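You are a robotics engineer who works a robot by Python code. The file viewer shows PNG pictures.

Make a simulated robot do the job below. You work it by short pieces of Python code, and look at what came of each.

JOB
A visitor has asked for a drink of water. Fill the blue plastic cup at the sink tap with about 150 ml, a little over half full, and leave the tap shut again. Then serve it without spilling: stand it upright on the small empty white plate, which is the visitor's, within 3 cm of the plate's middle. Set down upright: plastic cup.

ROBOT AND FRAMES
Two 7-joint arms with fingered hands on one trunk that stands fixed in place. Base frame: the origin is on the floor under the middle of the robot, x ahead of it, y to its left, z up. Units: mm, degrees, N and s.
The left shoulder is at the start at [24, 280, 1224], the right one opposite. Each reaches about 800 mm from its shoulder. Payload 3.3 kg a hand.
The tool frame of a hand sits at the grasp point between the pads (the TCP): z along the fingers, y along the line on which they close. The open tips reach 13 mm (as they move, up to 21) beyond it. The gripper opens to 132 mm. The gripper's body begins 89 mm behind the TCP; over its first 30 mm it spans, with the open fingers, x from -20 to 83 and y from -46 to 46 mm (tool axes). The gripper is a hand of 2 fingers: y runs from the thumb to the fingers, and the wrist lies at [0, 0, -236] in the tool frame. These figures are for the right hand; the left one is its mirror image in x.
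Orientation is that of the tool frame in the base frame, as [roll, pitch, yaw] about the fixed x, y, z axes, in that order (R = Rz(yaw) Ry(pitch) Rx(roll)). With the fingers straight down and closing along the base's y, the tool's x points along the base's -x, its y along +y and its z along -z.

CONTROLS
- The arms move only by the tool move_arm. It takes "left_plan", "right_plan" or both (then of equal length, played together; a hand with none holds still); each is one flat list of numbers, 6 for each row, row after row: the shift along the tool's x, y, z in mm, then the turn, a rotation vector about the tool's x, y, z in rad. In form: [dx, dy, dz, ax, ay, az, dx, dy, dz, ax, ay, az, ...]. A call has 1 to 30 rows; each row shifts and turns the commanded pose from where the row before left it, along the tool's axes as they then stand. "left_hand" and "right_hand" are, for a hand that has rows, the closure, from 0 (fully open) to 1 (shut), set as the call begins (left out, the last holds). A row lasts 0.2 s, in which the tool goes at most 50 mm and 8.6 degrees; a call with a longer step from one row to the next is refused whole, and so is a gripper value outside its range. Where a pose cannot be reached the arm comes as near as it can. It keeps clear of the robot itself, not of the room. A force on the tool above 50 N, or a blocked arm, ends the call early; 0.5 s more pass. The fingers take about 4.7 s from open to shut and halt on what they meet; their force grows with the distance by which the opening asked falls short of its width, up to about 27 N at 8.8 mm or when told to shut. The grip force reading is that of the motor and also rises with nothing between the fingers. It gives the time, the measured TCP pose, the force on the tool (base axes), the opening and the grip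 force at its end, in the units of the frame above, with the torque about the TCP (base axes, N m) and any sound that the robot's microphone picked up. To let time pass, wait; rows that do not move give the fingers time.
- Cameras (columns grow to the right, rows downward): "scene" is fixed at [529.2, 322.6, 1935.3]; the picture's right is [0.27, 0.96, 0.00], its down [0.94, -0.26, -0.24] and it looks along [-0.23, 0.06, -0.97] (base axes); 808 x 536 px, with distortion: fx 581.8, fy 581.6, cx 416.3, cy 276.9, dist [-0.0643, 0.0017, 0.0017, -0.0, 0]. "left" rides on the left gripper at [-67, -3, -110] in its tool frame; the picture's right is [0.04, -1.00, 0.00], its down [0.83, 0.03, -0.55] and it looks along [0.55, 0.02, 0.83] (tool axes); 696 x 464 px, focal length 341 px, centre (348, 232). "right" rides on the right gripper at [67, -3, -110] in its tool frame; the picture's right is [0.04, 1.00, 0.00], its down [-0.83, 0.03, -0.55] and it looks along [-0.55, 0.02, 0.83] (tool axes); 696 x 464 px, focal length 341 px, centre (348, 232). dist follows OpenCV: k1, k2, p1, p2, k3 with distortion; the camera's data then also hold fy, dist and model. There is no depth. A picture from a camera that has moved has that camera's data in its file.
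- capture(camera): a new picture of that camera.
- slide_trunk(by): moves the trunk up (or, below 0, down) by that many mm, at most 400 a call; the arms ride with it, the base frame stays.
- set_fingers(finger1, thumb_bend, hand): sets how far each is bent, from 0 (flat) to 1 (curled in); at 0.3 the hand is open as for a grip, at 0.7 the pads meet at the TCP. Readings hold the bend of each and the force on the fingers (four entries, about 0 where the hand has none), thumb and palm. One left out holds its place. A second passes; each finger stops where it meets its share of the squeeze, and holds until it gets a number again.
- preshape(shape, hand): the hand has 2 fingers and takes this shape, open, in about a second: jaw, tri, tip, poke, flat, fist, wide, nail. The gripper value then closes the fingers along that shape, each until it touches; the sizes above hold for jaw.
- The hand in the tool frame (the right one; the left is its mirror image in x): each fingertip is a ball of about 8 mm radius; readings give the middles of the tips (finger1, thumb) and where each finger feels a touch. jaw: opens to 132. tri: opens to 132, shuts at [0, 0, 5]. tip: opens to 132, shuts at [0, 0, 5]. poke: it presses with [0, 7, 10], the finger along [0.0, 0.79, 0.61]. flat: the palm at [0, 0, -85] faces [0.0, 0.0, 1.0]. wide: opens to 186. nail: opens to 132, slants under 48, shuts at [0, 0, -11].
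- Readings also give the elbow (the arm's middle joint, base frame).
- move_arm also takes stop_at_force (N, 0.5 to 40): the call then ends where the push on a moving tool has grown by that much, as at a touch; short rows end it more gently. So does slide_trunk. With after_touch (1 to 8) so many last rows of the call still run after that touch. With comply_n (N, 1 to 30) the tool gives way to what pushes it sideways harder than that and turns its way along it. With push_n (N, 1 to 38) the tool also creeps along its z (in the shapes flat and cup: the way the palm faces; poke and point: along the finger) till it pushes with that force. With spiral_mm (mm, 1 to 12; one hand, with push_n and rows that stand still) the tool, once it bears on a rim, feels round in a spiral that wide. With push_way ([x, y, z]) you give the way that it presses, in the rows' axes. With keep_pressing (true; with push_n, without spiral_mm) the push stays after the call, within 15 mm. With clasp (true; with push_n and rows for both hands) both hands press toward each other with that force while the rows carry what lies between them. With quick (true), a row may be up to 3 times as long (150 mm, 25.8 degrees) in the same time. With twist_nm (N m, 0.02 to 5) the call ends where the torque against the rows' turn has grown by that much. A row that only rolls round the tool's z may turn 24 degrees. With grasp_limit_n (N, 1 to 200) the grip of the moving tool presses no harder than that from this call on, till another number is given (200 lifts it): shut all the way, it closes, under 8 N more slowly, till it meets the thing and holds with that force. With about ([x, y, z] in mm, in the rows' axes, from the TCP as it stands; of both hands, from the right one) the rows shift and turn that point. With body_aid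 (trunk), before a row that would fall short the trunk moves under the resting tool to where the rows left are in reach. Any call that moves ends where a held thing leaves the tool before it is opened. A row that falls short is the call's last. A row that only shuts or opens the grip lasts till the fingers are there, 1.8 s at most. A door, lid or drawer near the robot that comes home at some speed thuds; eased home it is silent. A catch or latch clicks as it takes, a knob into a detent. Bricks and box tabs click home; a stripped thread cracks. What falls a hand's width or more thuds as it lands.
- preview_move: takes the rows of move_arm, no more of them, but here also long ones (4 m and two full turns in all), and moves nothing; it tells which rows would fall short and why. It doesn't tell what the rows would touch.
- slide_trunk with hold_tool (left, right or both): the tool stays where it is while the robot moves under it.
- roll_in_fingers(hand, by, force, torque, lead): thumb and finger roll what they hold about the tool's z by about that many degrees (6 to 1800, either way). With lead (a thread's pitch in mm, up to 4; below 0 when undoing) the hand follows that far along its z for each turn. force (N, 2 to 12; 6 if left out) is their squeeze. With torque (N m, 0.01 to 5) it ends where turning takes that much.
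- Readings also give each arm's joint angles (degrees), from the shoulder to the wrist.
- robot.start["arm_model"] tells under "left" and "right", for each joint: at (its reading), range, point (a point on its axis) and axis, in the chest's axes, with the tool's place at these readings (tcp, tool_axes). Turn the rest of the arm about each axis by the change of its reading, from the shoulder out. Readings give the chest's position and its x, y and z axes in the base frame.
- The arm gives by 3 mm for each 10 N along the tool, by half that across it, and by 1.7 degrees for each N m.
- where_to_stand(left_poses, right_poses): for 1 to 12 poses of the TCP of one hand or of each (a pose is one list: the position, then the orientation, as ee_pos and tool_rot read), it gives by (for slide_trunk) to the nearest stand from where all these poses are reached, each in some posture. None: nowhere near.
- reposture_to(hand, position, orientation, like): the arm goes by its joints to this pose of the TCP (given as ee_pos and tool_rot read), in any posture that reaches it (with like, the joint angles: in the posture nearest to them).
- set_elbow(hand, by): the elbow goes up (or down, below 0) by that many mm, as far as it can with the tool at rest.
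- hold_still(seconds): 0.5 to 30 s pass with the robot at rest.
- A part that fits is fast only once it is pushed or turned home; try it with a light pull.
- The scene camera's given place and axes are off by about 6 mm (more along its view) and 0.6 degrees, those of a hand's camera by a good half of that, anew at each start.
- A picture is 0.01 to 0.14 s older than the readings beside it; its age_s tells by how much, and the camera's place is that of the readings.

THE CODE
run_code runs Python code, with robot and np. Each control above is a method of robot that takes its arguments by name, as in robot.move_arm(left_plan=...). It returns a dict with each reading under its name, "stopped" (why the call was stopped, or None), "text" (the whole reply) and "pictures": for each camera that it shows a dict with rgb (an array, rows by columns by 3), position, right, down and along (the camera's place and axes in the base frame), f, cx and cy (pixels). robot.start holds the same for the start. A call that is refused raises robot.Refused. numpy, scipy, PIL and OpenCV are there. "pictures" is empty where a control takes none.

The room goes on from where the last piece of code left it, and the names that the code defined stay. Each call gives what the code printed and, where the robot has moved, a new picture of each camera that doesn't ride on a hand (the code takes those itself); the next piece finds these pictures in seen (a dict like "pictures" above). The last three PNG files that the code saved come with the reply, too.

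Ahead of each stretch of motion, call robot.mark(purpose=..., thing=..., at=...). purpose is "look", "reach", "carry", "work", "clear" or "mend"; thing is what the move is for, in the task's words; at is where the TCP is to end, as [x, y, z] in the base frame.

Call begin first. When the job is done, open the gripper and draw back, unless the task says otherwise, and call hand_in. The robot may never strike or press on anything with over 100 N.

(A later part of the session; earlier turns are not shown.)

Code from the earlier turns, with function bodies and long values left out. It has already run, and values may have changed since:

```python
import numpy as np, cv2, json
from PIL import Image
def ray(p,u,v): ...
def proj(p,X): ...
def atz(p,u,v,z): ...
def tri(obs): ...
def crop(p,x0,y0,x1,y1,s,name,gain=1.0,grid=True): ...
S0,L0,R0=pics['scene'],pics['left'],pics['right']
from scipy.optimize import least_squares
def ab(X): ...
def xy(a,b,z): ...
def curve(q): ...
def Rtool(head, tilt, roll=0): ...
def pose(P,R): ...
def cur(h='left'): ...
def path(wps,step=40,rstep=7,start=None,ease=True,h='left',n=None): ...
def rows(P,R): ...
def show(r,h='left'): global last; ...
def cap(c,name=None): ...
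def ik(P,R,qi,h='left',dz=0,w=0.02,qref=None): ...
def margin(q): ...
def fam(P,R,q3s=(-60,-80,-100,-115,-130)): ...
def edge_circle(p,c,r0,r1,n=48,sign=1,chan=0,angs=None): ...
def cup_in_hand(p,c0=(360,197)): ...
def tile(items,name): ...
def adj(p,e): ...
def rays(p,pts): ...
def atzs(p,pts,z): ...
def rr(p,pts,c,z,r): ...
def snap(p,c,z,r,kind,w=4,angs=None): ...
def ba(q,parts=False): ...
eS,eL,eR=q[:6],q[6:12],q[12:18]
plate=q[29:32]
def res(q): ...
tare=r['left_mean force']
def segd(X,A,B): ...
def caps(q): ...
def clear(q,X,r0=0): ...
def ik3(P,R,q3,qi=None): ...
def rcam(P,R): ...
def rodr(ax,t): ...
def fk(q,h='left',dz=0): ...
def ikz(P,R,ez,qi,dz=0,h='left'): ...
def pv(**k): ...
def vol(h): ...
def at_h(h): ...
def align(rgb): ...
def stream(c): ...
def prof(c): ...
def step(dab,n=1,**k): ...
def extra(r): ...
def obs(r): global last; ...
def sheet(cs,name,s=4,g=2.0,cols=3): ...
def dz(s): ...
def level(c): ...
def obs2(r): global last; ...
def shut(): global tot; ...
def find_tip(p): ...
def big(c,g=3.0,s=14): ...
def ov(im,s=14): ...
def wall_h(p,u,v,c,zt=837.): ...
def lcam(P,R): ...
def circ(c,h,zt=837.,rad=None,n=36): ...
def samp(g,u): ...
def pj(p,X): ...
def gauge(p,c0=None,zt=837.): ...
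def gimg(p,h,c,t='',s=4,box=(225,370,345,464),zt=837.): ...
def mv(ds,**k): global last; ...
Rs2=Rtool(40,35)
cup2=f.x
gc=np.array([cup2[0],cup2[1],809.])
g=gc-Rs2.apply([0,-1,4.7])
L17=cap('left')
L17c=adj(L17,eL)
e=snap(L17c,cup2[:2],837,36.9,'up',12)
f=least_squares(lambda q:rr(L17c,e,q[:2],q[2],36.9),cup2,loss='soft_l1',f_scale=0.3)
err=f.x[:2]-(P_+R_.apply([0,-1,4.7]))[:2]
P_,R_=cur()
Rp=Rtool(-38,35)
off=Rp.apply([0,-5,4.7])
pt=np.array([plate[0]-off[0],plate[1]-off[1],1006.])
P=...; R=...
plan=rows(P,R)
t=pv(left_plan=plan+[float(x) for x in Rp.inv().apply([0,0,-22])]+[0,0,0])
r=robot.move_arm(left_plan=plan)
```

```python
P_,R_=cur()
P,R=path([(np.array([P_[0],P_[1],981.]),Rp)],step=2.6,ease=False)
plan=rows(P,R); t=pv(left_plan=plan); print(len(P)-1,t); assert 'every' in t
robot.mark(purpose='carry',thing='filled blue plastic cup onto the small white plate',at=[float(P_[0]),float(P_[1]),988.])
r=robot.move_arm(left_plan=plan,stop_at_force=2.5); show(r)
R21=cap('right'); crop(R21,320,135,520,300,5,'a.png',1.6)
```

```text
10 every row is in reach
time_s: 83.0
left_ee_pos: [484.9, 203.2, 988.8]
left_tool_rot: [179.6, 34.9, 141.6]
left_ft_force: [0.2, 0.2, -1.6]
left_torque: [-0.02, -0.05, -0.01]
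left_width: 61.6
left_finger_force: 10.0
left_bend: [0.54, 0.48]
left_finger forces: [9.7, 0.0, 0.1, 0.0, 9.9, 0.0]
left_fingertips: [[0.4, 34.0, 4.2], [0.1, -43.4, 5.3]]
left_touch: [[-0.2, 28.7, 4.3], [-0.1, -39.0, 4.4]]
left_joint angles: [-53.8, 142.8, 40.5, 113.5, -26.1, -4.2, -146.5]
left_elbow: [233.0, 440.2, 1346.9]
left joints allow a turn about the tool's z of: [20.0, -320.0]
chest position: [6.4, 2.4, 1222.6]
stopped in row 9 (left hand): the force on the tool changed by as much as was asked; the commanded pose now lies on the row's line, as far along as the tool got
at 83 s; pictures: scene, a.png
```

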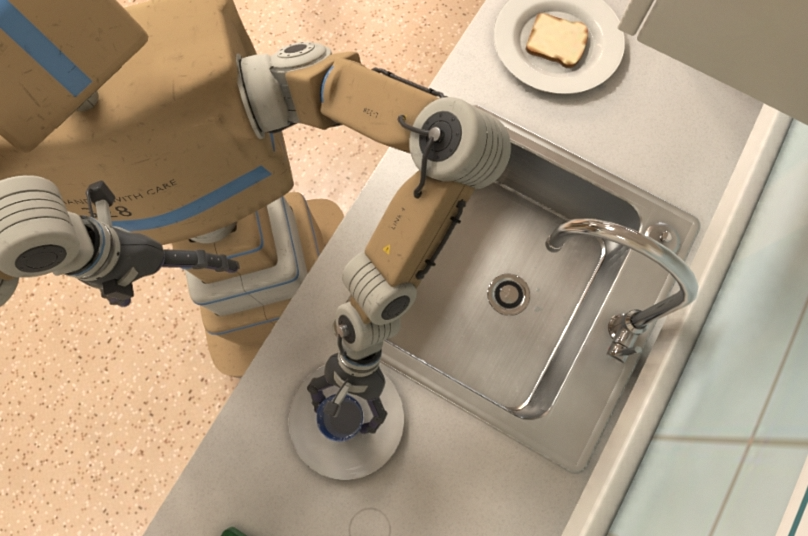

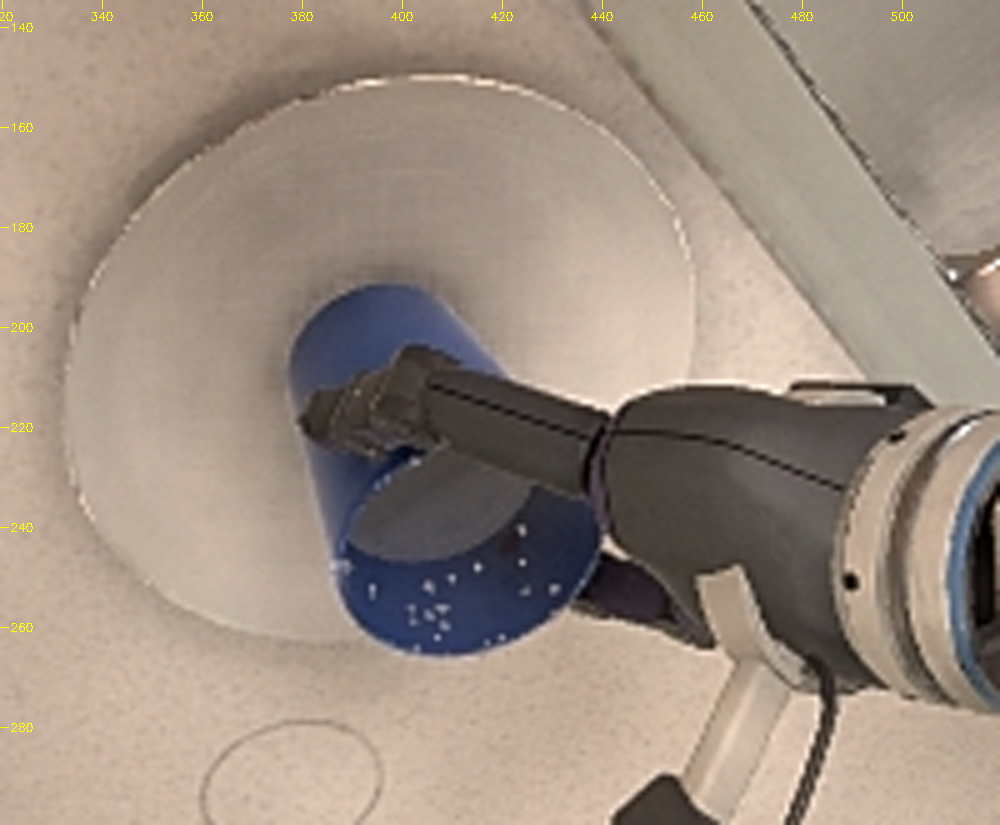

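```python
P_,R_=cur()
r=robot.move_arm(left_plan=[float(x) for x in R_.inv().apply([0,0,-1.0])]+[0,0,0]); last=r; print(r['left_ee_pos'],r['left_ft_force'])
P_,R_=cur()
P,R=path([(P_+[-18,15,45],Rp),(P_+[-75,105,135],Rtool(-25,35))],step=35)
plan=[0.]*6*5+rows(P,R); t=pv(left_plan=plan); print(len(P)-1,t); assert 'every' in t
robot.mark(purpose='clear',thing='blue plastic cup on the plate',at=[float(x) for x in P[-1]])
r=robot.move_arm(left_plan=plan,left_hand=0.0); show(r)
S22=cap('scene'); R22=cap('right','a.png'); L22=cap('left','b.png')
```

```text
[485.0, 203.1, 988.6] [0.0, -0.1, 0.7]
8 every row is in reach
time_s: 87.8
left_ee_pos: [410.1, 309.1, 1123.7]
left_tool_rot: [-179.9, 34.9, 155.2]
left_ft_force: [0.6, 0.3, 0.3]
left_torque: [0.04, 0.02, 0.0]
left_width: 131.9
left_finger_force: 0.1
left_bend: [0.3, 0.3]
left_finger forces: [0.1, 0.0, 0.1, 0.0, 0.1, 0.0]
left_fingertips: [[0.2, 74.6, 5.2], [-0.1, -75.1, 5.1]]
left_joint angles: [-15.9, 123.0, 36.7, 128.9, -50.9, 11.7, -135.7]
left_elbow: [97.0, 513.6, 1382.9]
left joints allow a turn about the tool's z of: [30.0, -310.0]
chest position: [7.6, 3.2, 1223.3]
at 88 s; pictures: scene, a.png, b.png
```

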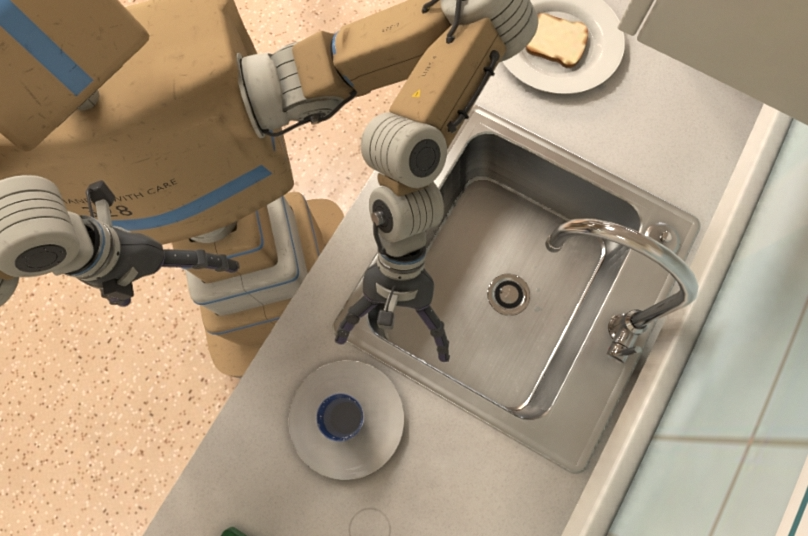

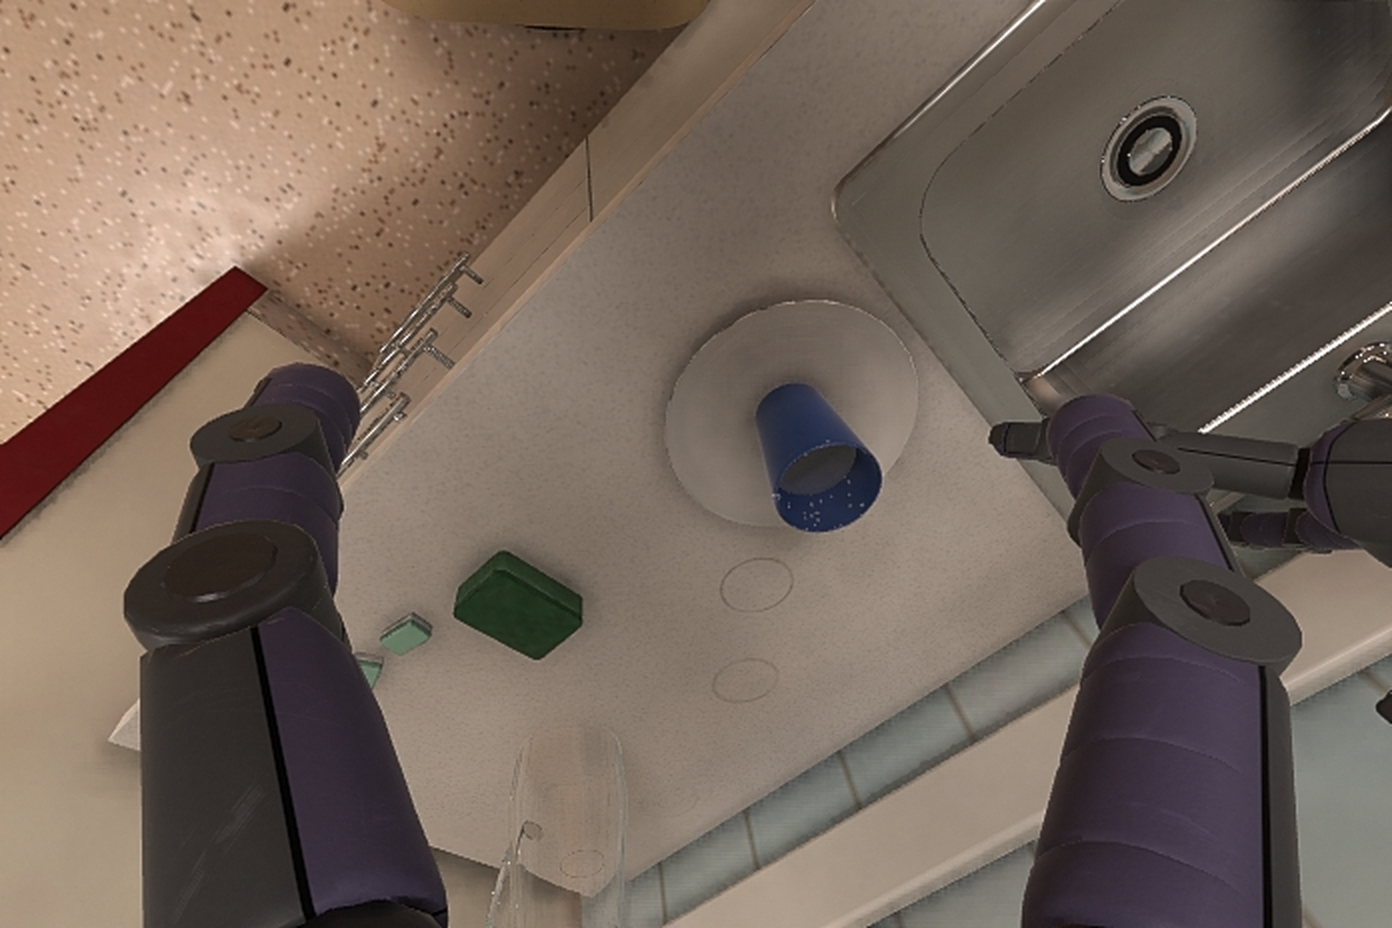

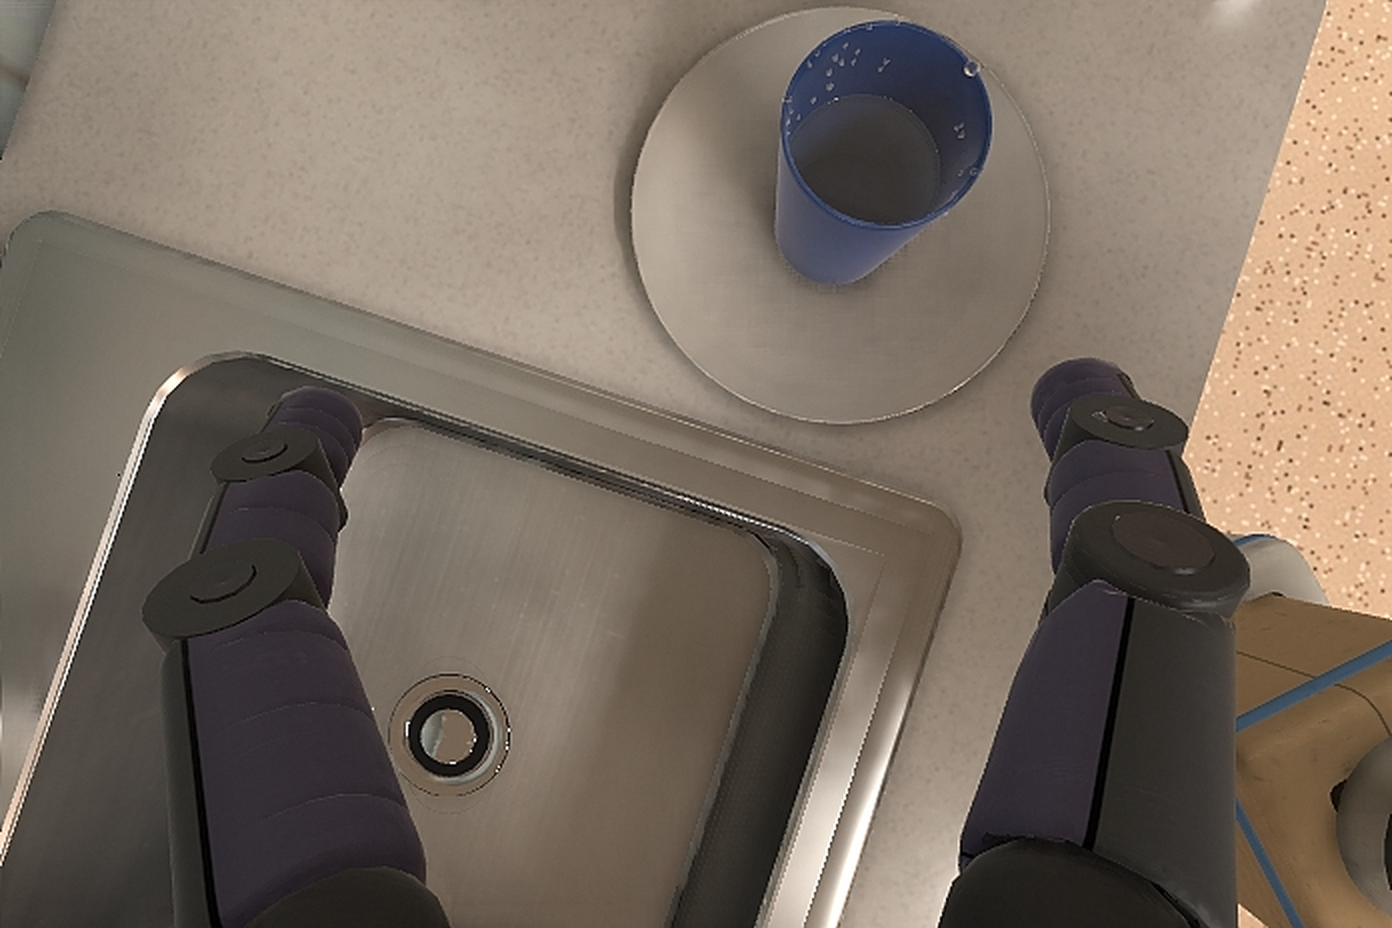

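```python
L22c=adj(L22,eL)
e=snap(L22c,plate[:2],plate[2],100,'abs',5,np.arange(20,250,10)); f=least_squares(lambda q:rr(L22c,e,q[:2],plate[2],q[2]),[*plate[:2],100],loss='soft_l1'); print('plate',f.x)
h,s,c=gauge(L22,plate[:2],1014.); print('cup',c,'offset',np.linalg.norm(c-f.x[:2]),'h',h,'ml',vol(h))
W=np.eye(2,3,dtype=np.float32); print('lever shift px',cv2.findTransformECC(S0['rgb'][342:358,628:646].mean(2).astype(np.float32),S22['rgb'][342:358,628:646].mean(2).astype(np.float32),W,cv2.MOTION_TRANSLATION)[1][:,2])
Image.fromarray(gimg(L22,h,c,s=5,box=(360,0,520,160),zt=1014.)).save('a.png')
```

```text
plate [485.3 195.  100.1]
cup [481.9 196.3] offset 3.718146305486304 h 60.5 ml 164.13643667069036
lever shift px [-0.1 -0. ]
at 88 s; pictures: a.png
```

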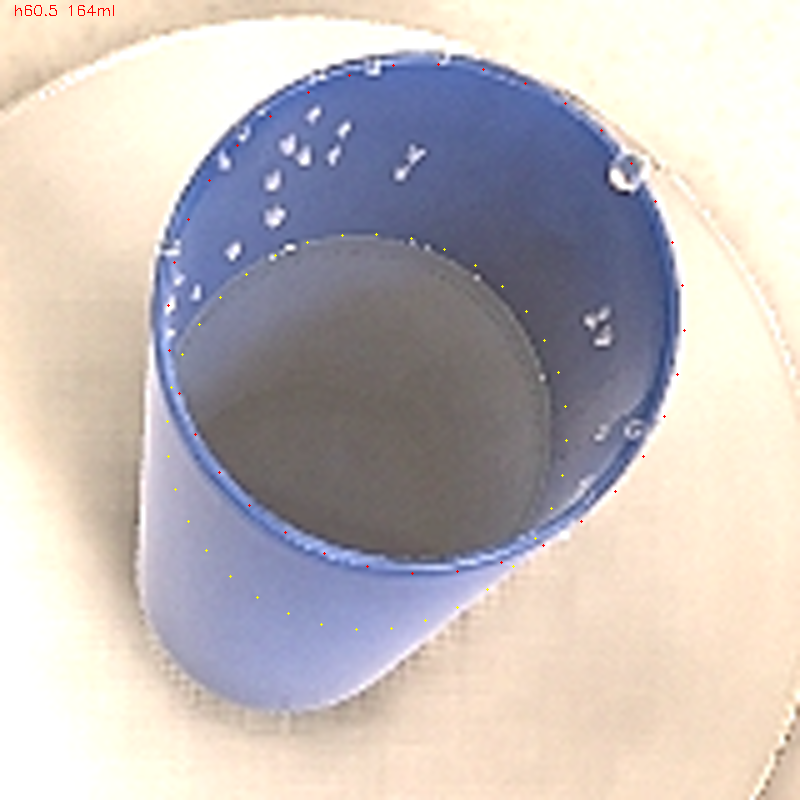

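Request:
hand_in()

```text
Handed in.
```

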